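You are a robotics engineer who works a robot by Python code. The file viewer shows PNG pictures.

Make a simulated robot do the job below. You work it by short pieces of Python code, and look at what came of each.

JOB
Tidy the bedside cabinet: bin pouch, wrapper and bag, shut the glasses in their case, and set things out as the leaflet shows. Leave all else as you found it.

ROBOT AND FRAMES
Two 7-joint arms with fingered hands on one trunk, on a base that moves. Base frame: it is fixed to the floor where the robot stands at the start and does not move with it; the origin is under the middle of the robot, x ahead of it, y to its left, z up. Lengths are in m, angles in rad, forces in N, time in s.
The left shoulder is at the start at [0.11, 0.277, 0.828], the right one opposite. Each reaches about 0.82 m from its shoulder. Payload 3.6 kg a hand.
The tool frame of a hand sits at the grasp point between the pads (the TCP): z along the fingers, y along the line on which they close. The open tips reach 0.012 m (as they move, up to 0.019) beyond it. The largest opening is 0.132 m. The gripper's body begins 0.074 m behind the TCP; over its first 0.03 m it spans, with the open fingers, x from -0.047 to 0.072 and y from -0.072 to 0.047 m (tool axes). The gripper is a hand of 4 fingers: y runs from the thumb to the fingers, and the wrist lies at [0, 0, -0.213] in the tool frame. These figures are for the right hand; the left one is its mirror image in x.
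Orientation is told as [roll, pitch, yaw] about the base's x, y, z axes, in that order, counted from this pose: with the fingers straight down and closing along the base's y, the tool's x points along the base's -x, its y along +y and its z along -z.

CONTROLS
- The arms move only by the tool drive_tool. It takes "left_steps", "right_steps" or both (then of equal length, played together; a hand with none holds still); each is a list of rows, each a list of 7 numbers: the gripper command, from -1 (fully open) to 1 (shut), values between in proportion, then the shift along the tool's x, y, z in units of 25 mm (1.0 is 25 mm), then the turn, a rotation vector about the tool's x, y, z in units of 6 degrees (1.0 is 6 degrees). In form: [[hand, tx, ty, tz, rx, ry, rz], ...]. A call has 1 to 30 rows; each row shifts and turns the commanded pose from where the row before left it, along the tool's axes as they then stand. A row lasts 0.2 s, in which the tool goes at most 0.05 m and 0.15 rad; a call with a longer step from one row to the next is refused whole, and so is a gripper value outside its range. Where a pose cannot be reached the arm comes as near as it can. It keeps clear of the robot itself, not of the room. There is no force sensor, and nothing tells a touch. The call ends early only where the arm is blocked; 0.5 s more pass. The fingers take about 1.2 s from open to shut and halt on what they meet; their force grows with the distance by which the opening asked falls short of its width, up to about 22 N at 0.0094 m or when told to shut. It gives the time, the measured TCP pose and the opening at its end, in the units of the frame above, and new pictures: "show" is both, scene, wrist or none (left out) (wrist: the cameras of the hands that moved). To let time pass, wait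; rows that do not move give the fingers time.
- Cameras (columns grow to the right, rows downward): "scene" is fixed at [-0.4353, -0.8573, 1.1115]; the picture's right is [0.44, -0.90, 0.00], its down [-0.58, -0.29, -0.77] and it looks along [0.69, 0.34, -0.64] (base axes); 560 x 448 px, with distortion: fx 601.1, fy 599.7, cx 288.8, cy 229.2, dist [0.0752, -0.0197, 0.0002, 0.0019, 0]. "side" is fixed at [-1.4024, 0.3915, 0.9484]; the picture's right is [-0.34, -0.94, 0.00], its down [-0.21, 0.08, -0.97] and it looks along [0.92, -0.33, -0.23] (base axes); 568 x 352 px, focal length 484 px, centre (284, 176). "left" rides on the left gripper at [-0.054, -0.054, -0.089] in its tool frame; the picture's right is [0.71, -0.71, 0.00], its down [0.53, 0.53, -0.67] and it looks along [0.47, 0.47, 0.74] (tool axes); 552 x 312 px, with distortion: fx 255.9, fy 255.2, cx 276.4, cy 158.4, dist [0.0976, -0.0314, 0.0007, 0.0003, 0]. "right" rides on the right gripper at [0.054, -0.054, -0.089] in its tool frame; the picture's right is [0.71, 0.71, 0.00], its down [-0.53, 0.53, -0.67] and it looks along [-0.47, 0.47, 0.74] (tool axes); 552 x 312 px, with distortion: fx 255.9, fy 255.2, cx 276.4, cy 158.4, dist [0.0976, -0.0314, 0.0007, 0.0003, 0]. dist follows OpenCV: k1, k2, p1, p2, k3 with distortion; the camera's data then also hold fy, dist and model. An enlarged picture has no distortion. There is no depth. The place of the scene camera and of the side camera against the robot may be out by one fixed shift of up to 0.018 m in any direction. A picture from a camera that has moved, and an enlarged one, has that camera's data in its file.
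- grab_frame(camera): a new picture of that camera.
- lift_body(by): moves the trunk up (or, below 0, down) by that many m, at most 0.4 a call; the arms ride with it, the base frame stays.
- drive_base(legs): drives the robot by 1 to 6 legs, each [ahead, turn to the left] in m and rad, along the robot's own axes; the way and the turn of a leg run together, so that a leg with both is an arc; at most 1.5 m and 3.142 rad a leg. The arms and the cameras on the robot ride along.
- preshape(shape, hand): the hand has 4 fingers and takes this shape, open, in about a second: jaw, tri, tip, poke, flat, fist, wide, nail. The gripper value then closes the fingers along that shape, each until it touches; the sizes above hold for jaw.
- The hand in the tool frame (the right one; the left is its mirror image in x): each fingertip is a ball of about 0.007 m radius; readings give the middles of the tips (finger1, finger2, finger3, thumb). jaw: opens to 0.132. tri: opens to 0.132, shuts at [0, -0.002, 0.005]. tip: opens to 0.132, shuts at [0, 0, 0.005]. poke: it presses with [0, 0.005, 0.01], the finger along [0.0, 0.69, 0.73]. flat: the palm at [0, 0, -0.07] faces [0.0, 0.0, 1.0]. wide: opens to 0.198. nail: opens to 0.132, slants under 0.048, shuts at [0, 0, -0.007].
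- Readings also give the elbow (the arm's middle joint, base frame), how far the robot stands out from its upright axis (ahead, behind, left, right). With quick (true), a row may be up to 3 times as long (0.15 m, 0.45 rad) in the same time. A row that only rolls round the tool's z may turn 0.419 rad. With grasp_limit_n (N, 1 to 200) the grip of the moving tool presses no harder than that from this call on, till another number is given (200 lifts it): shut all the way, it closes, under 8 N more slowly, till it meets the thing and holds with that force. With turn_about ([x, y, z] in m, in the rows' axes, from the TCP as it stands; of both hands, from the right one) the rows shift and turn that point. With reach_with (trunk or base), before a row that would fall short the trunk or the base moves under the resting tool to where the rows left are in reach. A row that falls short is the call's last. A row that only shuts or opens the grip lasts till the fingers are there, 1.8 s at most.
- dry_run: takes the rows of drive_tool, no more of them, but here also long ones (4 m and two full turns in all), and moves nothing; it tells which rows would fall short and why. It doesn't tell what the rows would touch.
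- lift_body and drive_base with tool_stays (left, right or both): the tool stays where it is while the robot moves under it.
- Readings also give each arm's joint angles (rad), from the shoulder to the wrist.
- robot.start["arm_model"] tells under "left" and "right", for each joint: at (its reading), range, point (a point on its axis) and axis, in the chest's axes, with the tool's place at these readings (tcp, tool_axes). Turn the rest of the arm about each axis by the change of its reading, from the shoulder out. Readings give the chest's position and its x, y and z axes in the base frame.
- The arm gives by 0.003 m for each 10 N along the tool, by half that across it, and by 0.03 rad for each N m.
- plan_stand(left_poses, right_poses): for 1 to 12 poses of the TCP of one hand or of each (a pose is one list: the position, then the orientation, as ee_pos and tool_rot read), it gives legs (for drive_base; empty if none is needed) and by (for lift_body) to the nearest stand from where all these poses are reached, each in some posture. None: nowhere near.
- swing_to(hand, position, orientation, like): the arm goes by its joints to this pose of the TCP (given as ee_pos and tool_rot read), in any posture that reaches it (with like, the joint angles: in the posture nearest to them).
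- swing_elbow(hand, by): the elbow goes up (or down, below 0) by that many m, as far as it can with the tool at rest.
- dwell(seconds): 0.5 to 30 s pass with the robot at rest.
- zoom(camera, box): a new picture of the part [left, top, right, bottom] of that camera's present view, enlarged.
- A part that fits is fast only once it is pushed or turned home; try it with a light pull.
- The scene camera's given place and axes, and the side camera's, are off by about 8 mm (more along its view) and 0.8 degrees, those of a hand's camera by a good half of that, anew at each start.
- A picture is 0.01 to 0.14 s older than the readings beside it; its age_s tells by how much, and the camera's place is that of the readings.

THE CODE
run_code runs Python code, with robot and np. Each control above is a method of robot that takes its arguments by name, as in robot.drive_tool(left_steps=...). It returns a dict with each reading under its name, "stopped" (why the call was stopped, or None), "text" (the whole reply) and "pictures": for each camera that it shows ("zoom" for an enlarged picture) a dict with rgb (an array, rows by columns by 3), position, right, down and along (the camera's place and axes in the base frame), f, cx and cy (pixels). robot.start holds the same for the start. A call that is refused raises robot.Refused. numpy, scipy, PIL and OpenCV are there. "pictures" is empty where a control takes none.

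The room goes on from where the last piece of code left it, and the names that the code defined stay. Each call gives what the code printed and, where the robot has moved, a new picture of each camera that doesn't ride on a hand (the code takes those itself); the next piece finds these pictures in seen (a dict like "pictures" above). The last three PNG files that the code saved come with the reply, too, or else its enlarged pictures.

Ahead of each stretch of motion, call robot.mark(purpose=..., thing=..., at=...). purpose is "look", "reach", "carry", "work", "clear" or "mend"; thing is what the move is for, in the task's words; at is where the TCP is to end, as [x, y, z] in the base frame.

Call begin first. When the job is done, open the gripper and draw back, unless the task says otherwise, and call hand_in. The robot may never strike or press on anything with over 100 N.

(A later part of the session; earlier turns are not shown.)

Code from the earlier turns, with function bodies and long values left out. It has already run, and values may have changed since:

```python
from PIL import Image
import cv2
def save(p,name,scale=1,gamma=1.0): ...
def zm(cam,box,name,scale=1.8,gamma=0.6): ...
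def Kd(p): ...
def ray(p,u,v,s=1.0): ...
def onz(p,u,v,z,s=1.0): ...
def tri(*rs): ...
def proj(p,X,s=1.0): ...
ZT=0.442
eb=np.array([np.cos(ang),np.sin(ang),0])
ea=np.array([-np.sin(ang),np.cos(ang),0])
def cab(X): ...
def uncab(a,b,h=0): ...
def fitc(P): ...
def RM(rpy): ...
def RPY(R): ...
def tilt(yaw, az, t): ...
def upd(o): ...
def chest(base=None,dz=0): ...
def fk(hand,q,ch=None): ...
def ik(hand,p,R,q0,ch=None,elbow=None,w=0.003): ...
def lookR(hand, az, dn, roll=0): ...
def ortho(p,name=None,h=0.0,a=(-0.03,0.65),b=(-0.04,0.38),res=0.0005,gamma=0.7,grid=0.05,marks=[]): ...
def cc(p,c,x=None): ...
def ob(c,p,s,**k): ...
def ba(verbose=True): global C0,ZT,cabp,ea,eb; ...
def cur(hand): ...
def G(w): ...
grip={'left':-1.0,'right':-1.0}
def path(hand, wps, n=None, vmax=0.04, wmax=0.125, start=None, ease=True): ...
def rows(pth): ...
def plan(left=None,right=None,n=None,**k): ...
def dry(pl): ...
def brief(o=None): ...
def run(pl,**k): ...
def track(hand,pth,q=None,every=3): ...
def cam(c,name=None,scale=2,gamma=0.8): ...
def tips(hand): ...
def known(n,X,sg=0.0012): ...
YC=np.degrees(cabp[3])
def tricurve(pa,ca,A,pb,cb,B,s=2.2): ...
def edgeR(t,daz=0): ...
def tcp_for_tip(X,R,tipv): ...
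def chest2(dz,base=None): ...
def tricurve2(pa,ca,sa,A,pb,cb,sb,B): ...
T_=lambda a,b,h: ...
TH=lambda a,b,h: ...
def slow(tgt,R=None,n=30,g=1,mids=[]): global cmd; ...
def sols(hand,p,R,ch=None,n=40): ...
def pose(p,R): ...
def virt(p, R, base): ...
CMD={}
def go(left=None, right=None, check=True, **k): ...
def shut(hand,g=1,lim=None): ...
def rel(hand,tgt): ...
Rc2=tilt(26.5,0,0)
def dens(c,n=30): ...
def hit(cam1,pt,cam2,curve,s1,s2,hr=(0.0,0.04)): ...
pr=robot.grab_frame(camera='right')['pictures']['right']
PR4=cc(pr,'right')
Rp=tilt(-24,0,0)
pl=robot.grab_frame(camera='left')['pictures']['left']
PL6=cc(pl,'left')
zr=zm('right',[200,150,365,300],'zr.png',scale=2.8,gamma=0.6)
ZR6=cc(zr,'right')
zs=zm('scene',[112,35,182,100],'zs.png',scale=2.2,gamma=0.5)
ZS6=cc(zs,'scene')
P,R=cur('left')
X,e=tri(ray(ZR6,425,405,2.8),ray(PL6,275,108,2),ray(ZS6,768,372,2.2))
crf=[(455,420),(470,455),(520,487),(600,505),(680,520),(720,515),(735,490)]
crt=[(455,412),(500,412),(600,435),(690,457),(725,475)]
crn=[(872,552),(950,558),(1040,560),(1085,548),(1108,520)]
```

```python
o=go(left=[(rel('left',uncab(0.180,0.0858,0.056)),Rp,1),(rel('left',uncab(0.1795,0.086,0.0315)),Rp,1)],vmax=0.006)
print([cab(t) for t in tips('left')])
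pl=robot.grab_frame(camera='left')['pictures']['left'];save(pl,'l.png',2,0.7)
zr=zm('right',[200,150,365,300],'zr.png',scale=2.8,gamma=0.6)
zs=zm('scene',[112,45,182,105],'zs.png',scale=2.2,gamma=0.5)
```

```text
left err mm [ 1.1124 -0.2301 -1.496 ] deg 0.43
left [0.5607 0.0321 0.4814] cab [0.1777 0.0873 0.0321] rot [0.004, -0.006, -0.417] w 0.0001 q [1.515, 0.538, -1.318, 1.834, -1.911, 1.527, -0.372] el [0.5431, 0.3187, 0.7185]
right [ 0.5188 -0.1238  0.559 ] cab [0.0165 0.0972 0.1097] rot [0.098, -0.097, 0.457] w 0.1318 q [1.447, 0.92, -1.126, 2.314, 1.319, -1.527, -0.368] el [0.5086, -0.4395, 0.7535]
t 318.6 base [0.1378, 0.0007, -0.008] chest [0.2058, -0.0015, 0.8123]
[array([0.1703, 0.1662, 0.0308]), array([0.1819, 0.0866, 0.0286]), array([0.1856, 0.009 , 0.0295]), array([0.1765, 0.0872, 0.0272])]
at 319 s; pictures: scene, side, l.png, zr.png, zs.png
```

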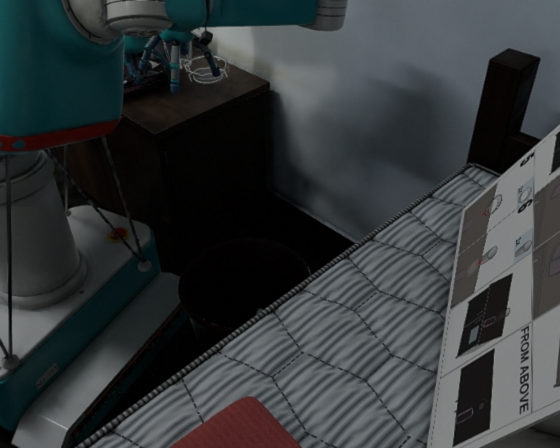

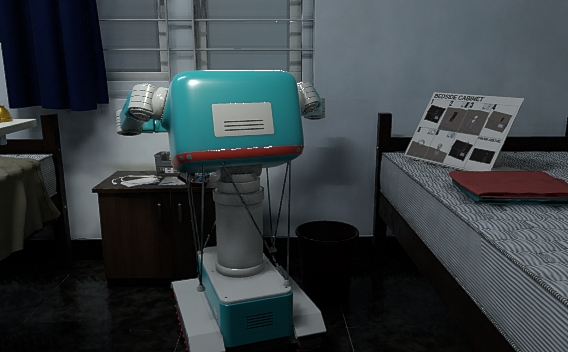

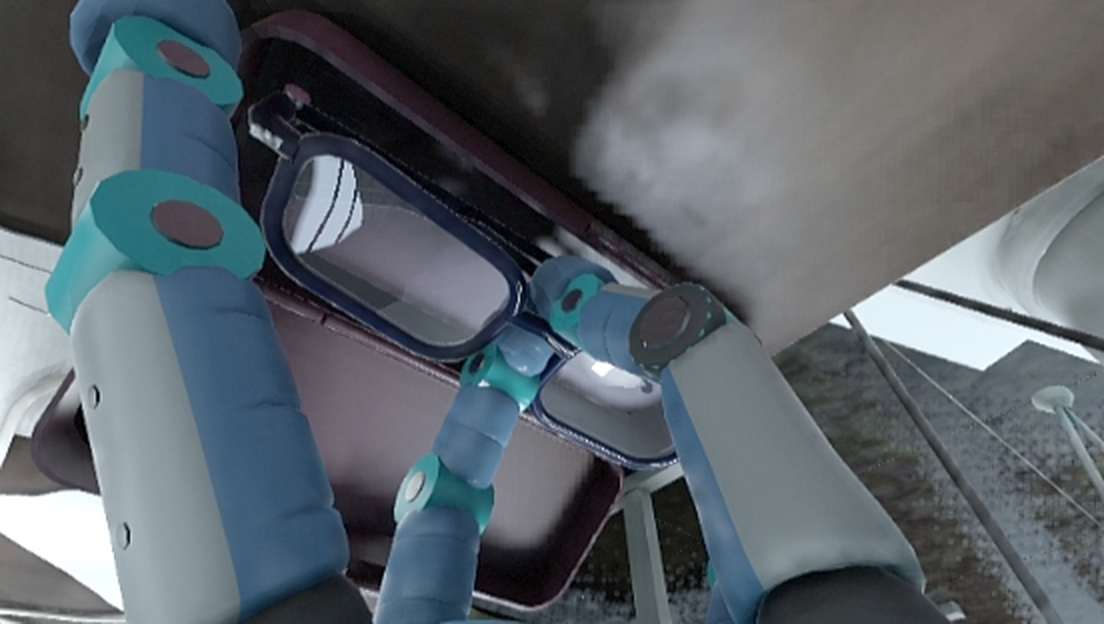

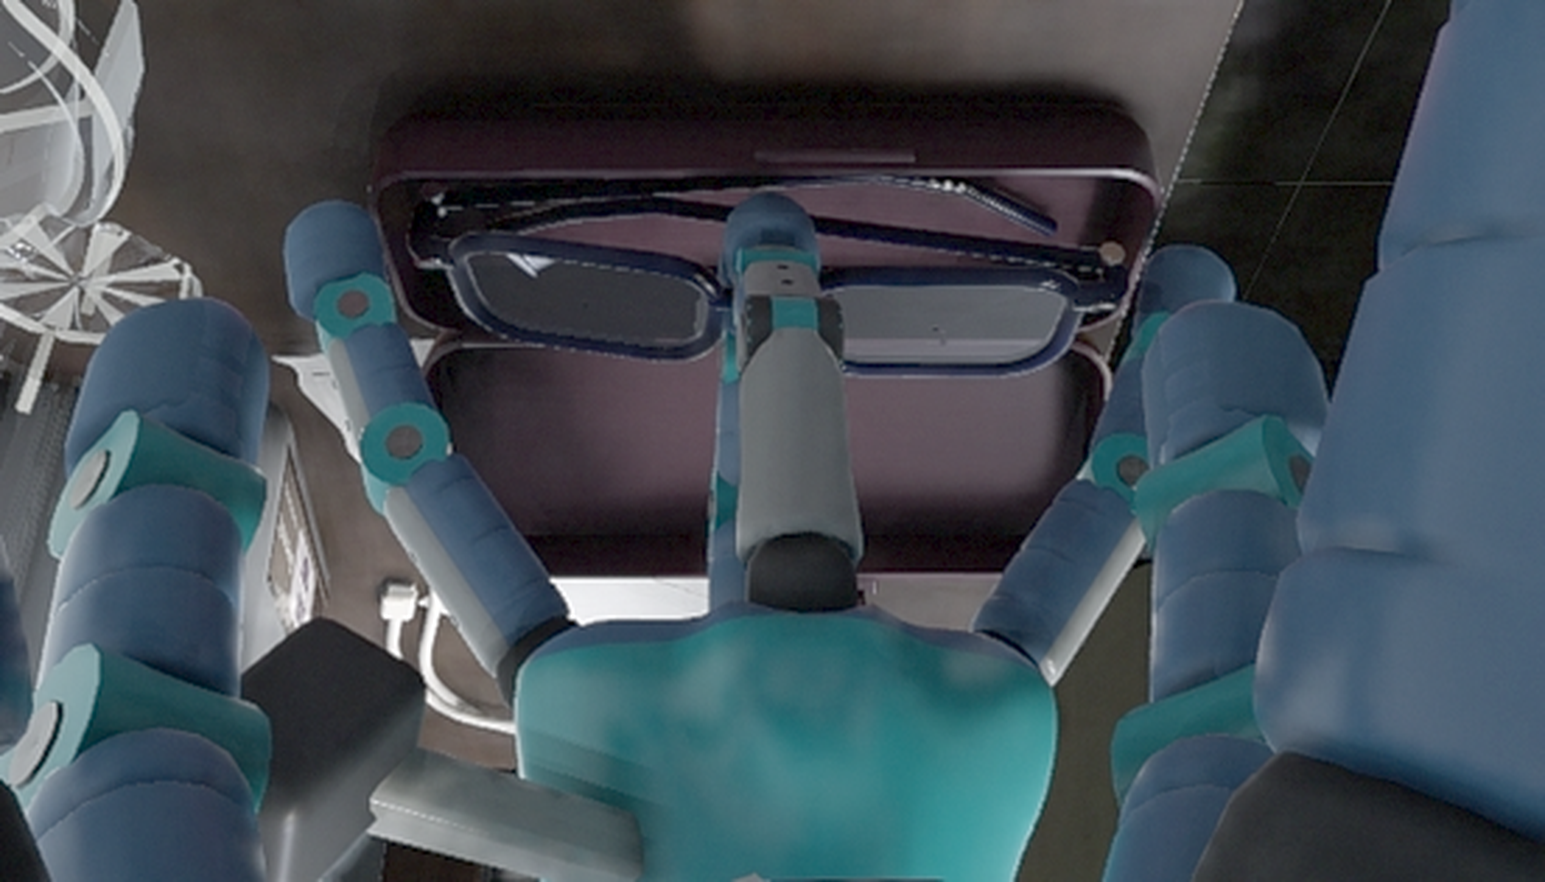

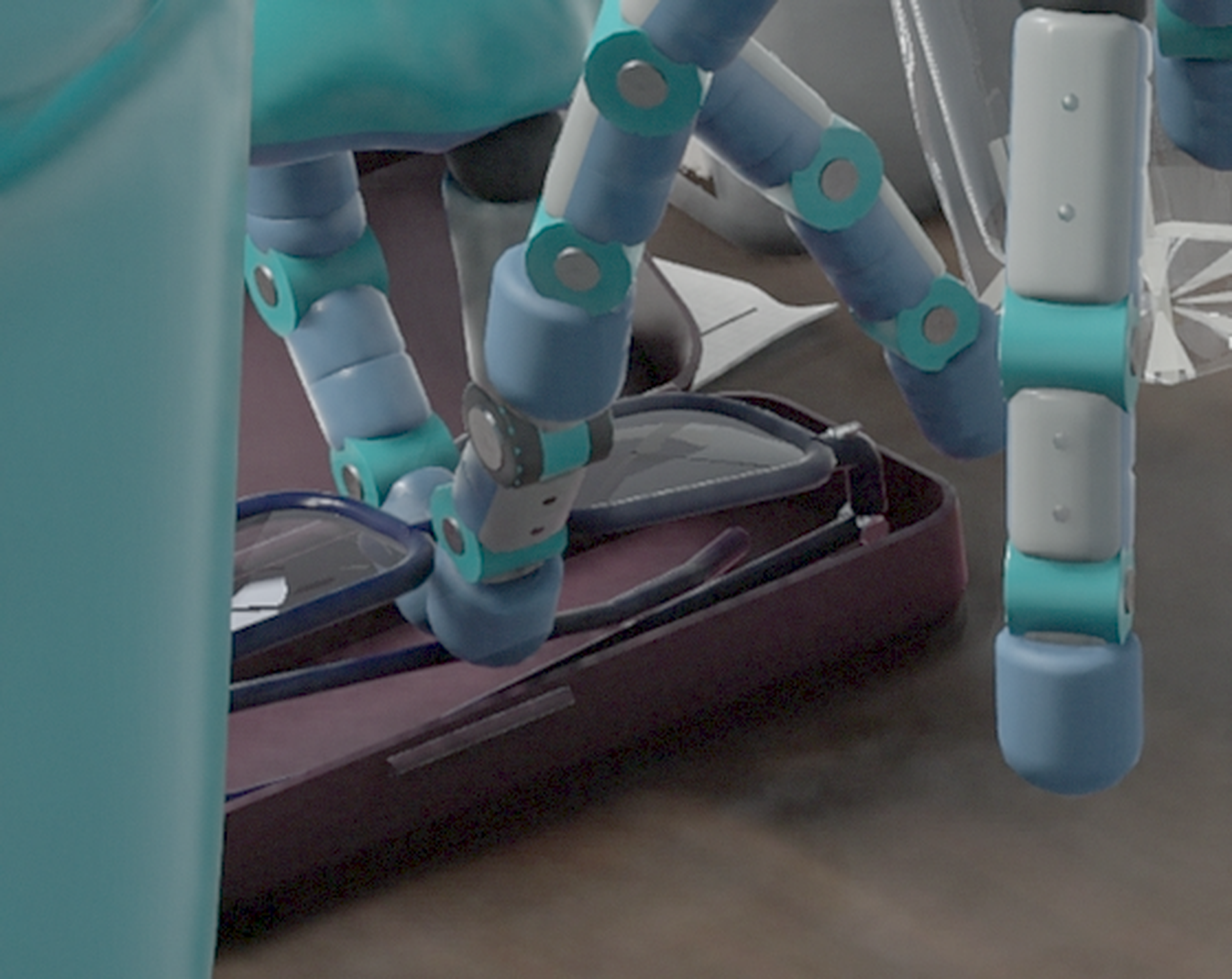

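```python
robot.mark(purpose='clear',thing='glasses',at=[float(v) for v in uncab(0.18,0.086,0.034)])
grip['left']=0.95
o=go(left=[(CMD['left'][0]+[0,0,0.0015],Rp,G(0.046))],n=6,ease=False)
print([cab(t) for t in tips('left')])
pl=robot.grab_frame(camera='left')['pictures']['left'];save(pl,'l.png',2,0.7)
zr=zm('right',[200,150,365,300],'zr.png',scale=2.8,gamma=0.6)
zs=zm('scene',[112,45,182,105],'zs.png',scale=2.2,gamma=0.5)
```

```text
left err mm [ 0.9124 -1.1301 -0.696 ] deg 0.38
left [0.5605 0.0312 0.4837] cab [0.1767 0.0874 0.0344] rot [0.002, -0.006, -0.417] w 0.0436 q [1.517, 0.539, -1.316, 1.838, -1.908, 1.529, -0.37] el [0.5436, 0.322, 0.7203]
right [ 0.5188 -0.1238  0.559 ] cab [0.0165 0.0972 0.1097] rot [0.098, -0.097, 0.457] w 0.1318 q [1.447, 0.92, -1.126, 2.314, 1.319, -1.527, -0.368] el [0.5086, -0.4395, 0.7535]
t 322.4 base [0.1378, 0.0007, -0.008] chest [0.2058, -0.0015, 0.8123]
[array([0.1679, 0.1835, 0.0434]), array([0.2052, 0.0907, 0.0292]), array([ 0.1851, -0.0053,  0.0406]), array([0.1483, 0.0849, 0.0281])]
at 322 s; pictures: scene, side, l.png, zr.png, zs.png
```

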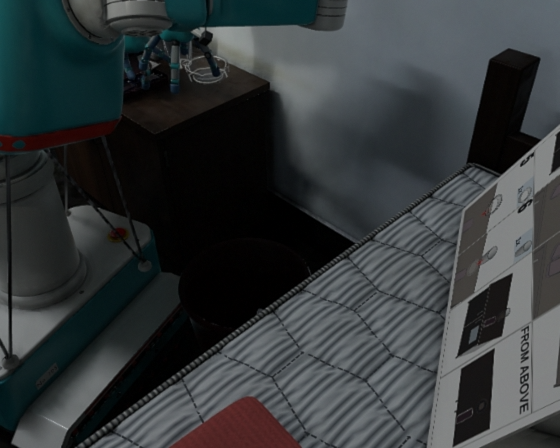

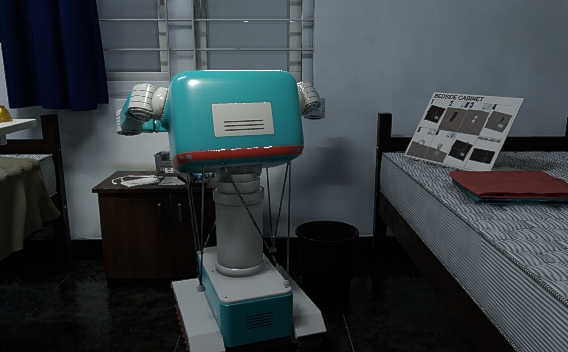

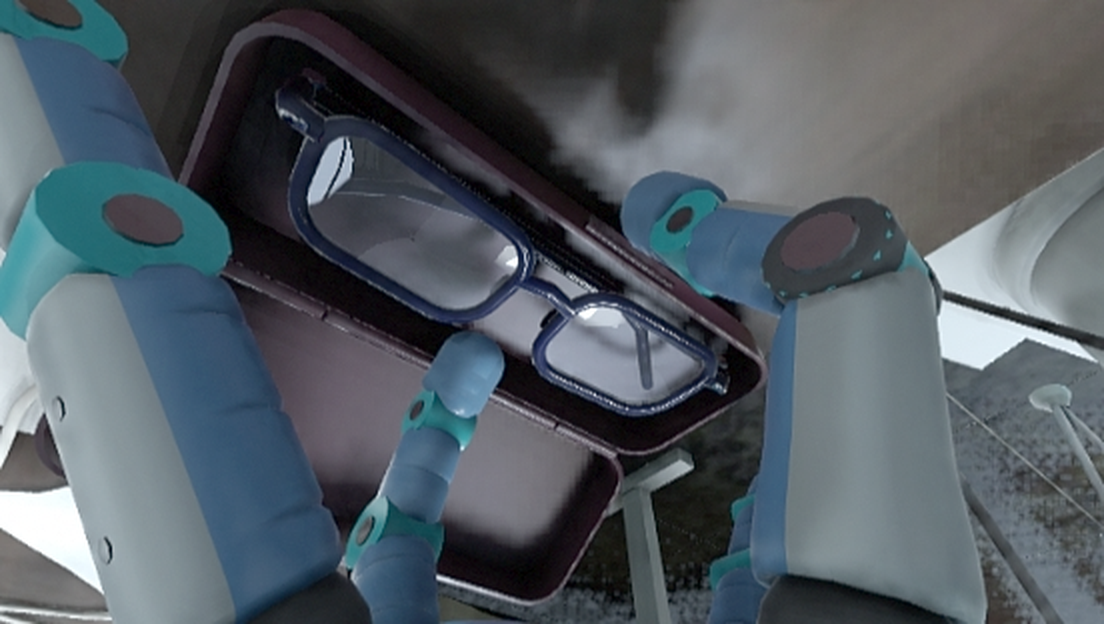

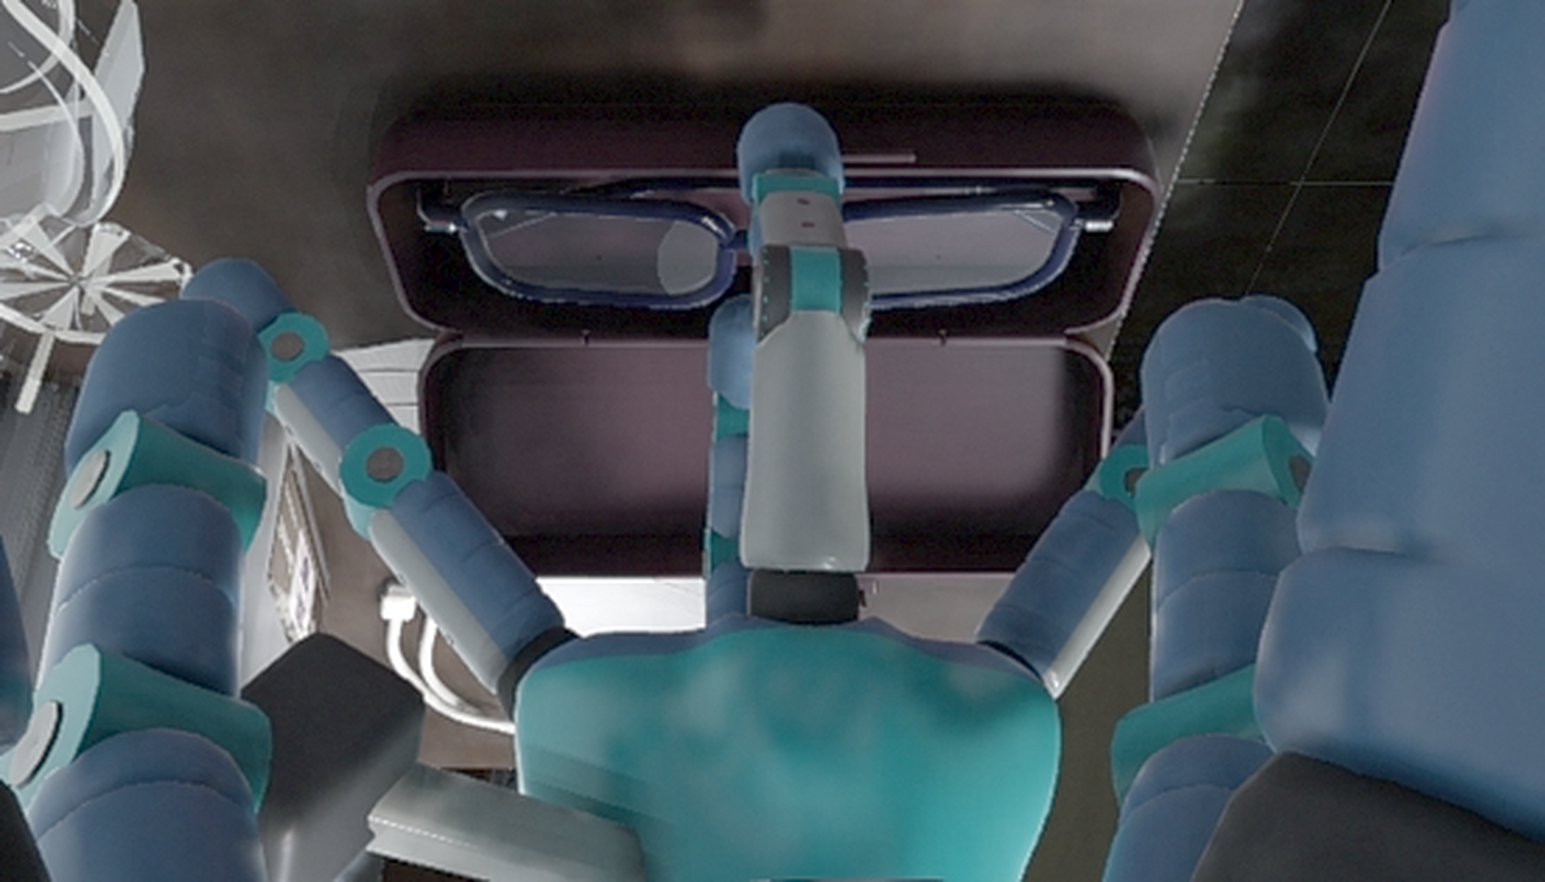

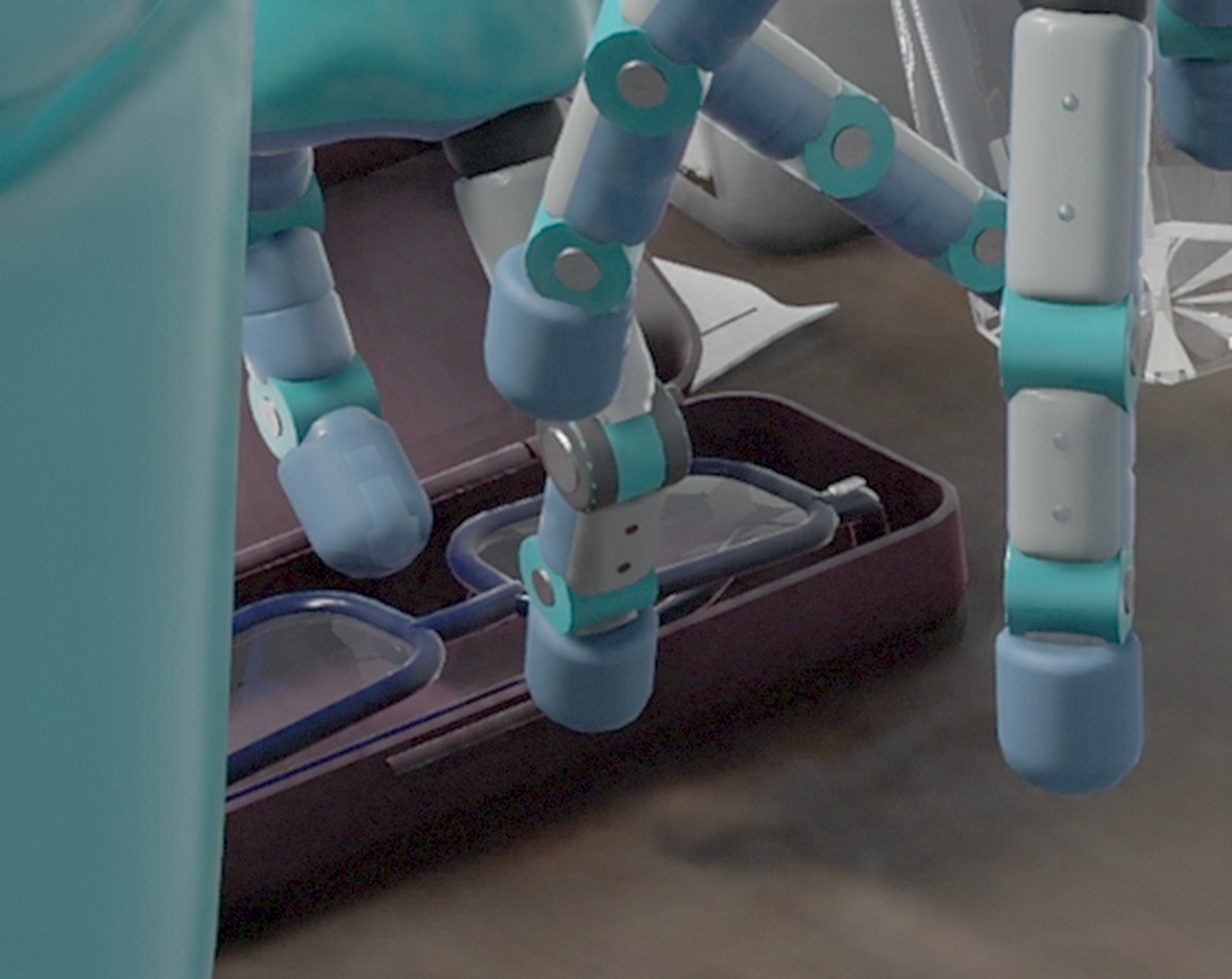

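```python
zd=zm('side',[180,165,215,190],'zd.png',scale=2.2,gamma=0.6);ZD7=cc(zd,'side')
im=np.array(Image.open('zd.png')).copy()
HG=np.array([0.2225,0.0195])
def lidpt(th,u,v): 
    t=np.radians(th);return HG+u*np.array([-np.cos(t),np.sin(t)])+v*np.array([np.sin(t),np.cos(t)])
for b_ in (0.02,):
    Q=[lidpt(150,u,v) for u,v in [(0.002,0),(0.062,0),(0.062,0.018),(0.002,0.018)]]
    uv=proj(ZD7,np.array([uncab(q[0],b_,q[1]) for q in Q]),2.2).astype(np.int32);cv2.polylines(im,[uv],True,(0,255,0),1)
    uv=proj(ZD7,np.array([uncab(a_,b_,h_) for a_,h_ in [(0.161,0),(0.221,0),(0.221,0.0195),(0.161,0.0195)]]),2.2).astype(np.int32);cv2.polylines(im,[uv],True,(0,255,0),1)
Image.fromarray(im).save('zd.png')
```

```text
at 322 s; pictures: zd.png
```

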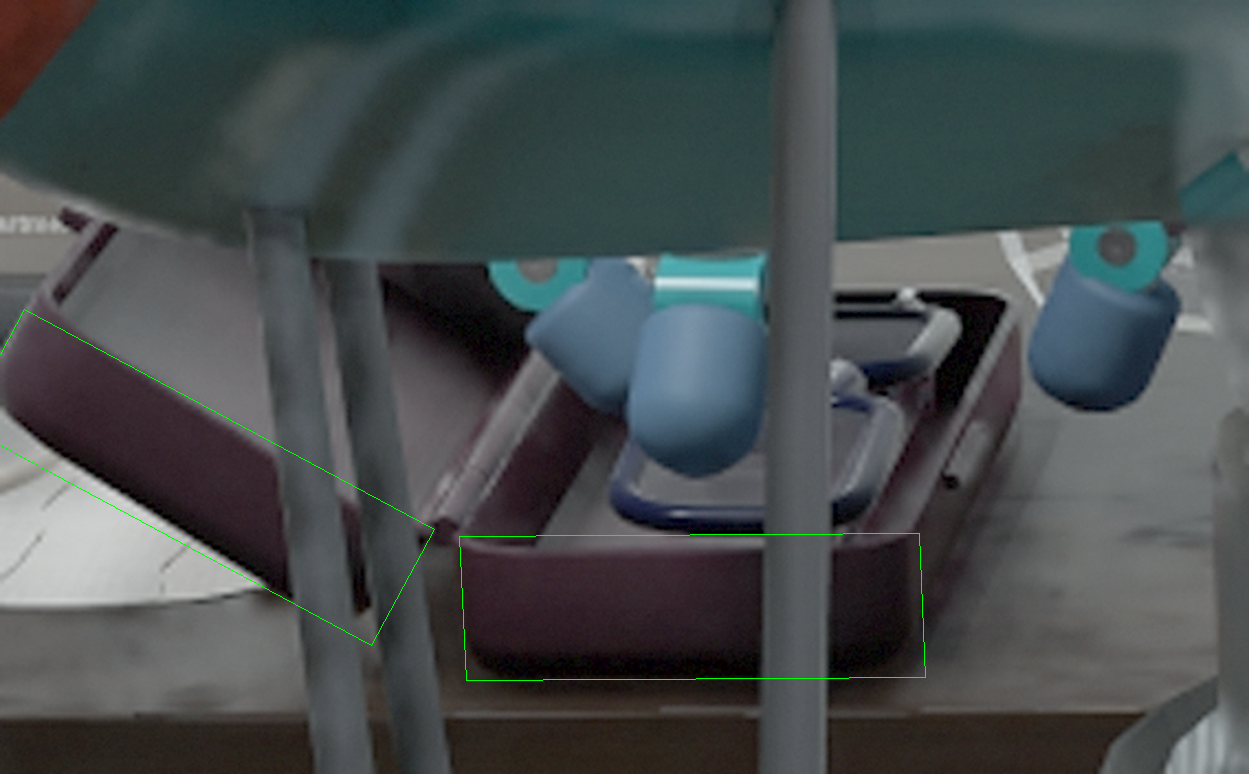

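```python
HG=np.array([0.2235,0.0195])
def fw(a_,h_,t,w,b_=0.08):
    R=tilt(YC,YC-90,t);return (uncab(a_,b_,h_)-R@np.array([0,0.007+w/2,0.005]),R,G(w))
off=CMD['left'][0]-cur('left')[0];print(off,YC);off=np.array([0,0,0.001])
def fo(*a,**k): p,R,g=fw(*a,**k);return (p+off,R,g)
robot.mark(purpose='reach',thing='case lid',at=[float(v) for v in fw(*lidpt(157,0.052,0.024),30,0.07)[0]])
o=go(left=[fo(0.212,0.062,4,0.046,0.087),fo(0.272,0.084,19,0.07,0.082),fo(0.308,0.056,30,0.07),fo(0.304,0.024,30,0.07),fo(*lidpt(157,0.052,0.024),30,0.07)],vmax=0.02,wmax=0.1)
print([cab(t) for t in tips('left')],lidpt(157,0.052,0.024))
zd=zm('side',[168,160,215,190],'zd.png',scale=2.2,gamma=0.6)
pl=robot.grab_frame(camera='left')['pictures']['left'];save(pl,'l.png',2,0.7)
```

```text
[-0.0009  0.0011  0.0007] -18.545293952133505
left err mm [-0.1593 -0.2559 -3.7887] deg 0.24
left [0.5756 0.0998 0.4896] cab [0.2466 0.0799 0.0403] rot [-0.526, 0.003, -0.322] w 0.0683 q [1.183, 0.932, -1.026, 1.916, -1.607, 1.161, -0.792] el [0.4764, 0.4587, 0.6969]
right [ 0.5188 -0.1238  0.559 ] cab [0.0165 0.0972 0.1097] rot [0.098, -0.099, 0.456] w 0.1318 q [1.45, 0.922, -1.122, 2.318, 1.323, -1.529, -0.367] el [0.5087, -0.4385, 0.7555]
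t 325.3 base [0.1378, 0.0007, -0.008] chest [0.2059, -0.0017, 0.811]
[array([0.2512, 0.1764, 0.0472]), array([0.279 , 0.0796, 0.0141]), array([ 0.2496, -0.0132,  0.0466]), array([0.2078, 0.0802, 0.0558])] [0.2807 0.0177]
at 325 s; pictures: scene, side, zd.png, l.png
```

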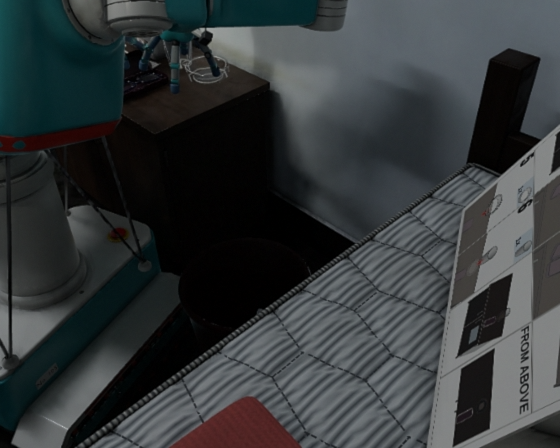

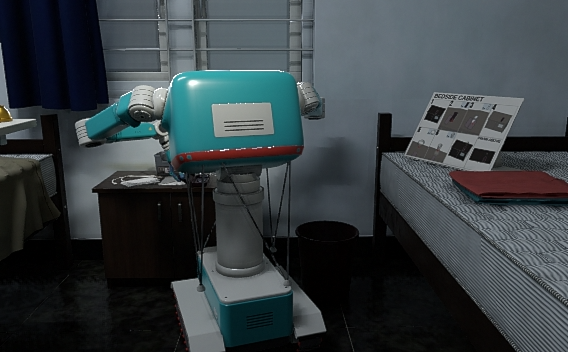

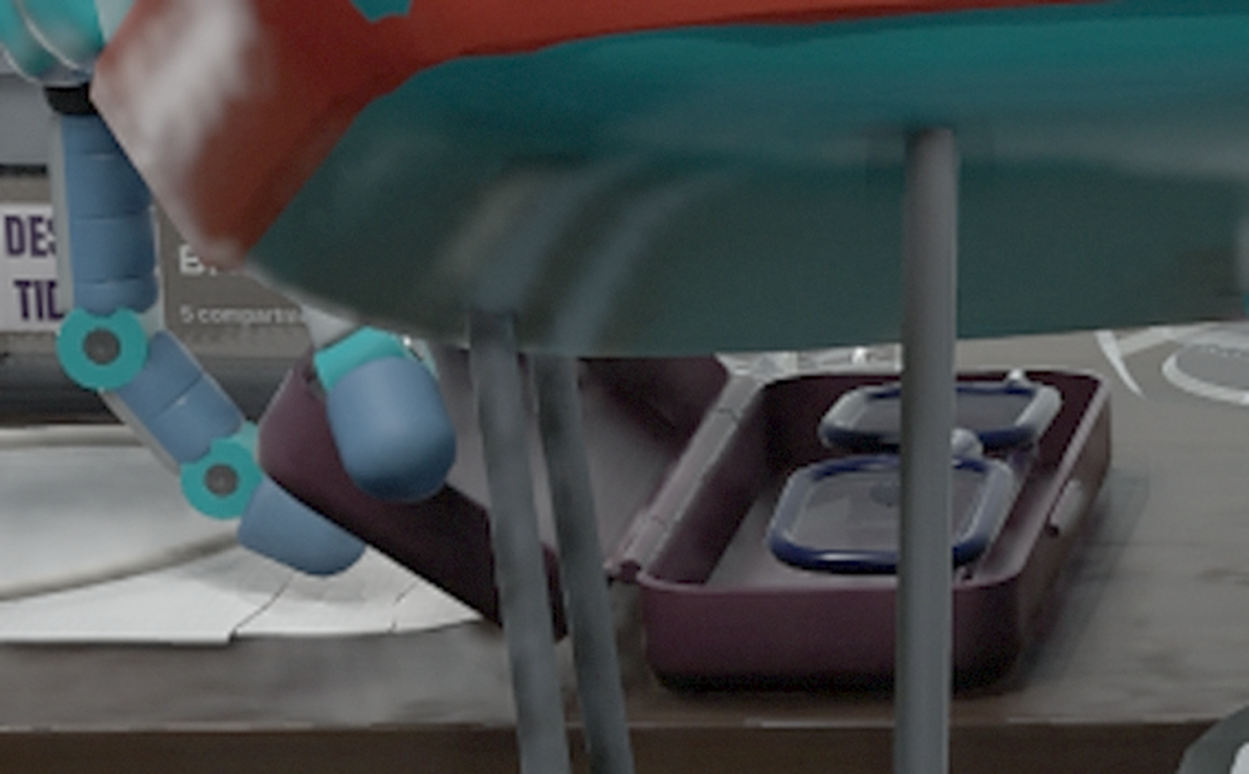

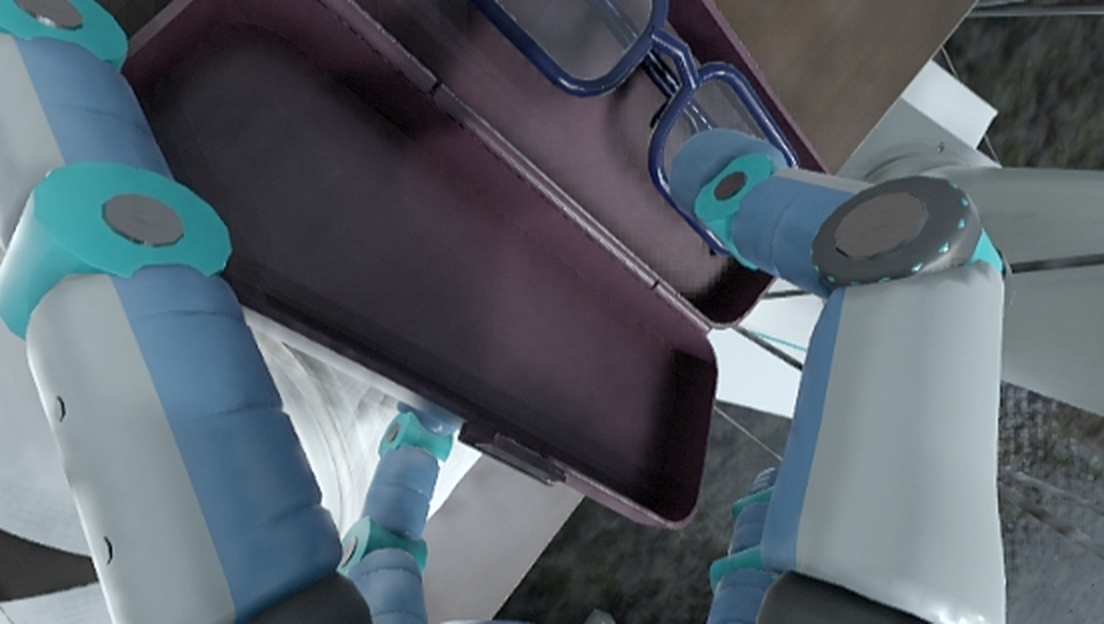

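```python
off=np.array([0,0,0.0025])
robot.mark(purpose='work',thing='case lid',at=[float(v) for v in uncab(0.1765,0.08,0.047)])
wps=[fo(*lidpt(th,0.052,0.024),30,0.07) for th in (145,130,115,100,85,70)]
o=go(left=wps,n=11)
print([cab(t) for t in tips('left')],lidpt(70,0.052,0.024))
zd=zm('side',[168,160,215,190],'zd.png',scale=2.2,gamma=0.6)
pl=robot.grab_frame(camera='left')['pictures']['left'];save(pl,'l.png',2,0.7)
zr=zm('right',[200,150,365,300],'zr.png',scale=2.8,gamma=0.6)
```

```text
left err mm [-0.669  -0.9046 -2.3353] deg 0.15
left [0.5584 0.0494 0.5514] cab [0.1933 0.0797 0.1021] rot [-0.522, 0.002, -0.323] w 0.0688 q [1.319, 0.85, -1.007, 2.007, -1.606, 1.237, -0.559] el [0.5056, 0.4258, 0.7126]
right [ 0.5188 -0.1238  0.559 ] cab [0.0165 0.0972 0.1097] rot [0.1, -0.1, 0.458] w 0.1318 q [1.45, 0.922, -1.122, 2.318, 1.323, -1.529, -0.367] el [0.5087, -0.4385, 0.7555]
t 327.8 base [0.1378, 0.0007, -0.008] chest [0.206, -0.0018, 0.811]
[array([0.1978, 0.1762, 0.1091]), array([0.2259, 0.0794, 0.0761]), array([ 0.1964, -0.0134,  0.1083]), array([0.1545, 0.0799, 0.1175])] [0.2283 0.0766]
at 328 s; pictures: scene, side, zd.png, l.png, zr.png
```

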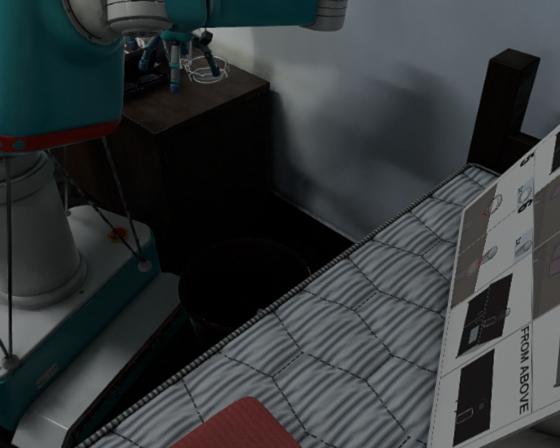

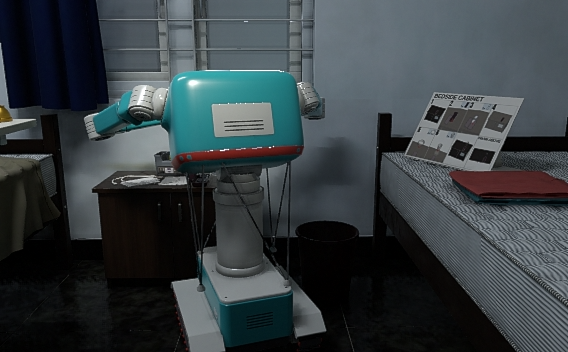

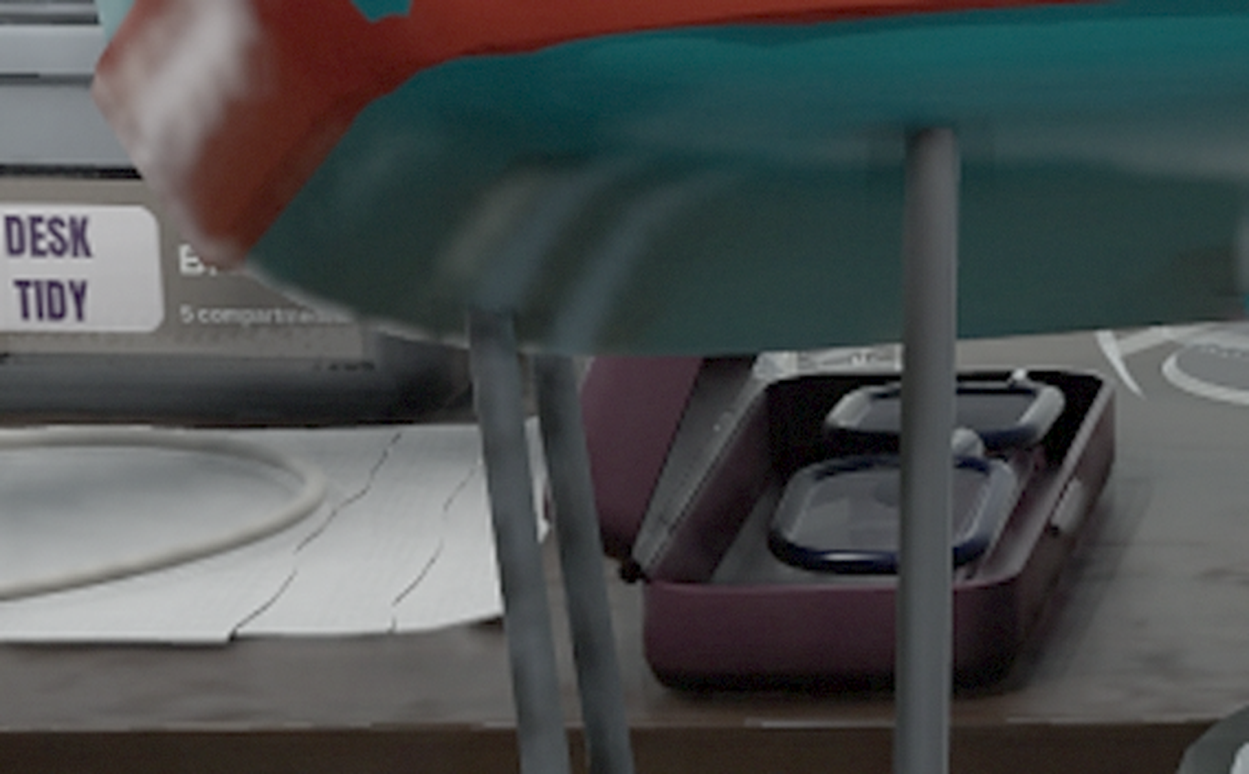

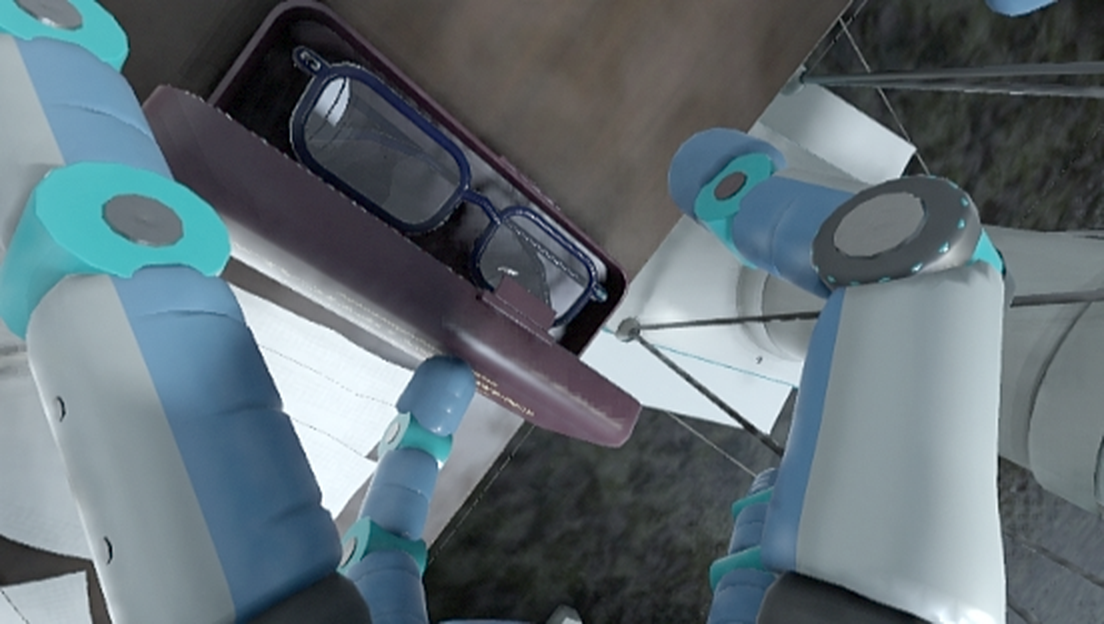

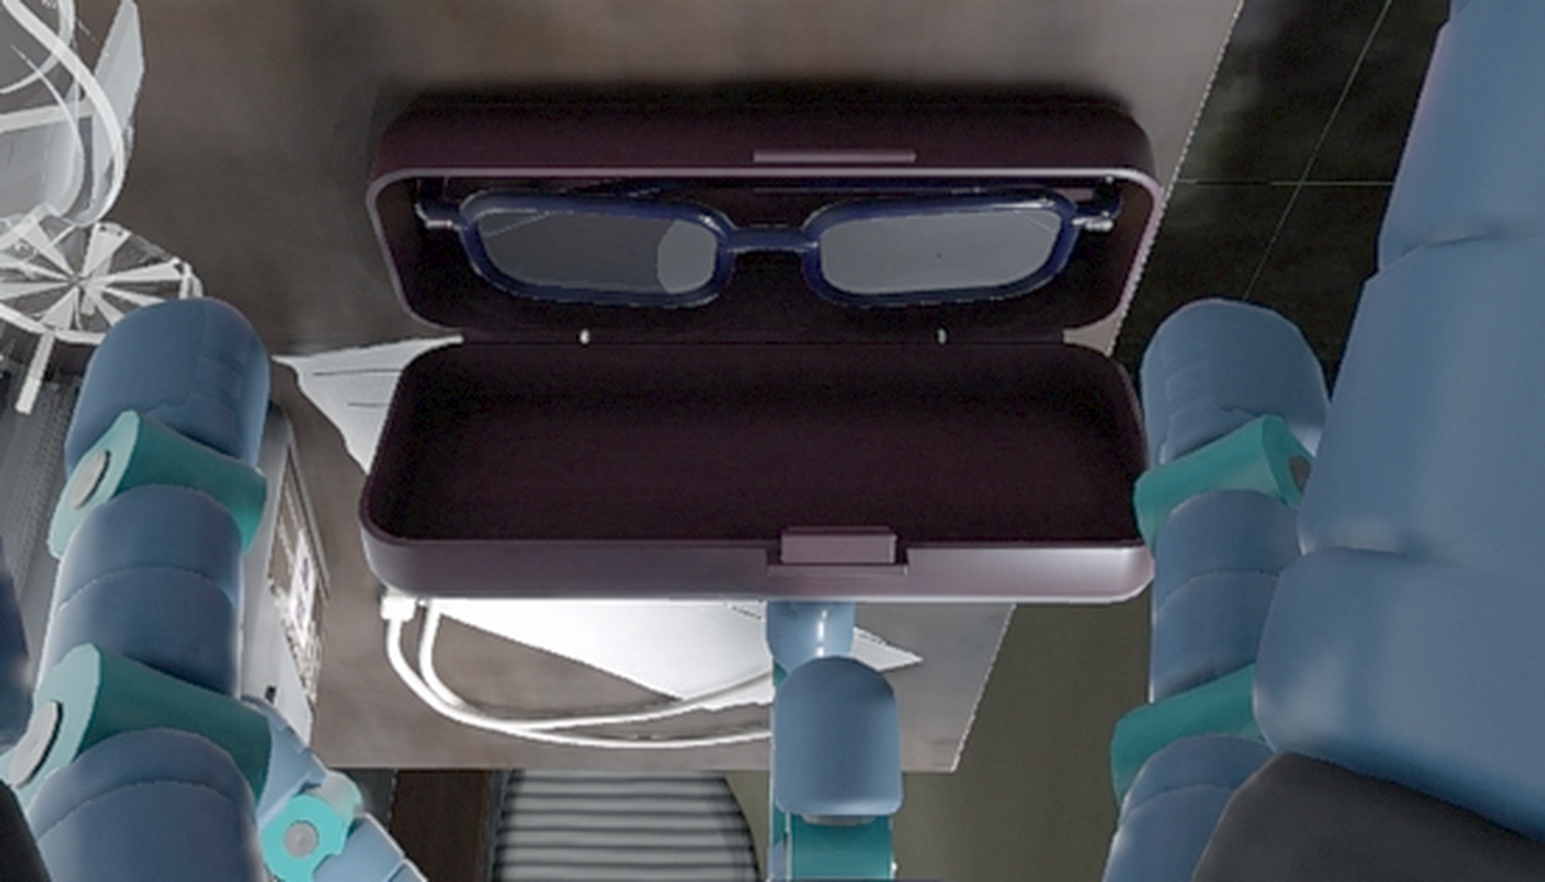

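```python
off=np.array([0,0,0.0025])+0.001*ea
wps=[fo(*lidpt(55,0.051,0.024),30,0.065),fo(*lidpt(42,0.048,0.024),30,0.045),fo(*lidpt(30,0.044,0.024),28,0.022),fo(*lidpt(19,0.041,0.024),18,0.004),fo(*lidpt(7,0.039,0.024),6,0.002)]
o=go(left=wps,n=12,grasp_limit_n=15,wmax=0.08,vmax=0.012)
print([cab(t) for t in tips('left')],lidpt(7,0.039,0.024))
zd=zm('side',[180,165,215,190],'zd.png',scale=2.2,gamma=0.6)
pl=robot.grab_frame(camera='left')['pictures']['left'];save(pl,'l.png',2,0.7)
zr=zm('right',[200,150,365,300],'zr.png',scale=2.8,gamma=0.6)
```

```text
left err mm [ 0.2015 -1.473  -0.4155] deg 0.19
left [0.5551 0.0364 0.5053] cab [0.1799 0.0807 0.056 ] rot [-0.107, -0.002, -0.325] w 0.0001 q [1.489, 0.625, -1.239, 1.925, -1.854, 1.489, -0.302] el [0.5391, 0.3456, 0.7203]
right [ 0.5188 -0.1238  0.559 ] cab [0.0165 0.0972 0.1097] rot [0.1, -0.1, 0.458] w 0.1318 q [1.45, 0.922, -1.122, 2.318, 1.323, -1.529, -0.367] el [0.5087, -0.4385, 0.7555]
t 330.7 base [0.1378, 0.0007, -0.008] chest [0.206, -0.0018, 0.811]
[array([0.1805, 0.1731, 0.0616]), array([0.1847, 0.0809, 0.0506]), array([ 0.181 , -0.0111,  0.0618]), array([0.1758, 0.0802, 0.0514])] [0.1877 0.0481]
at 331 s; pictures: scene, side, zd.png, l.png, zr.png
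```

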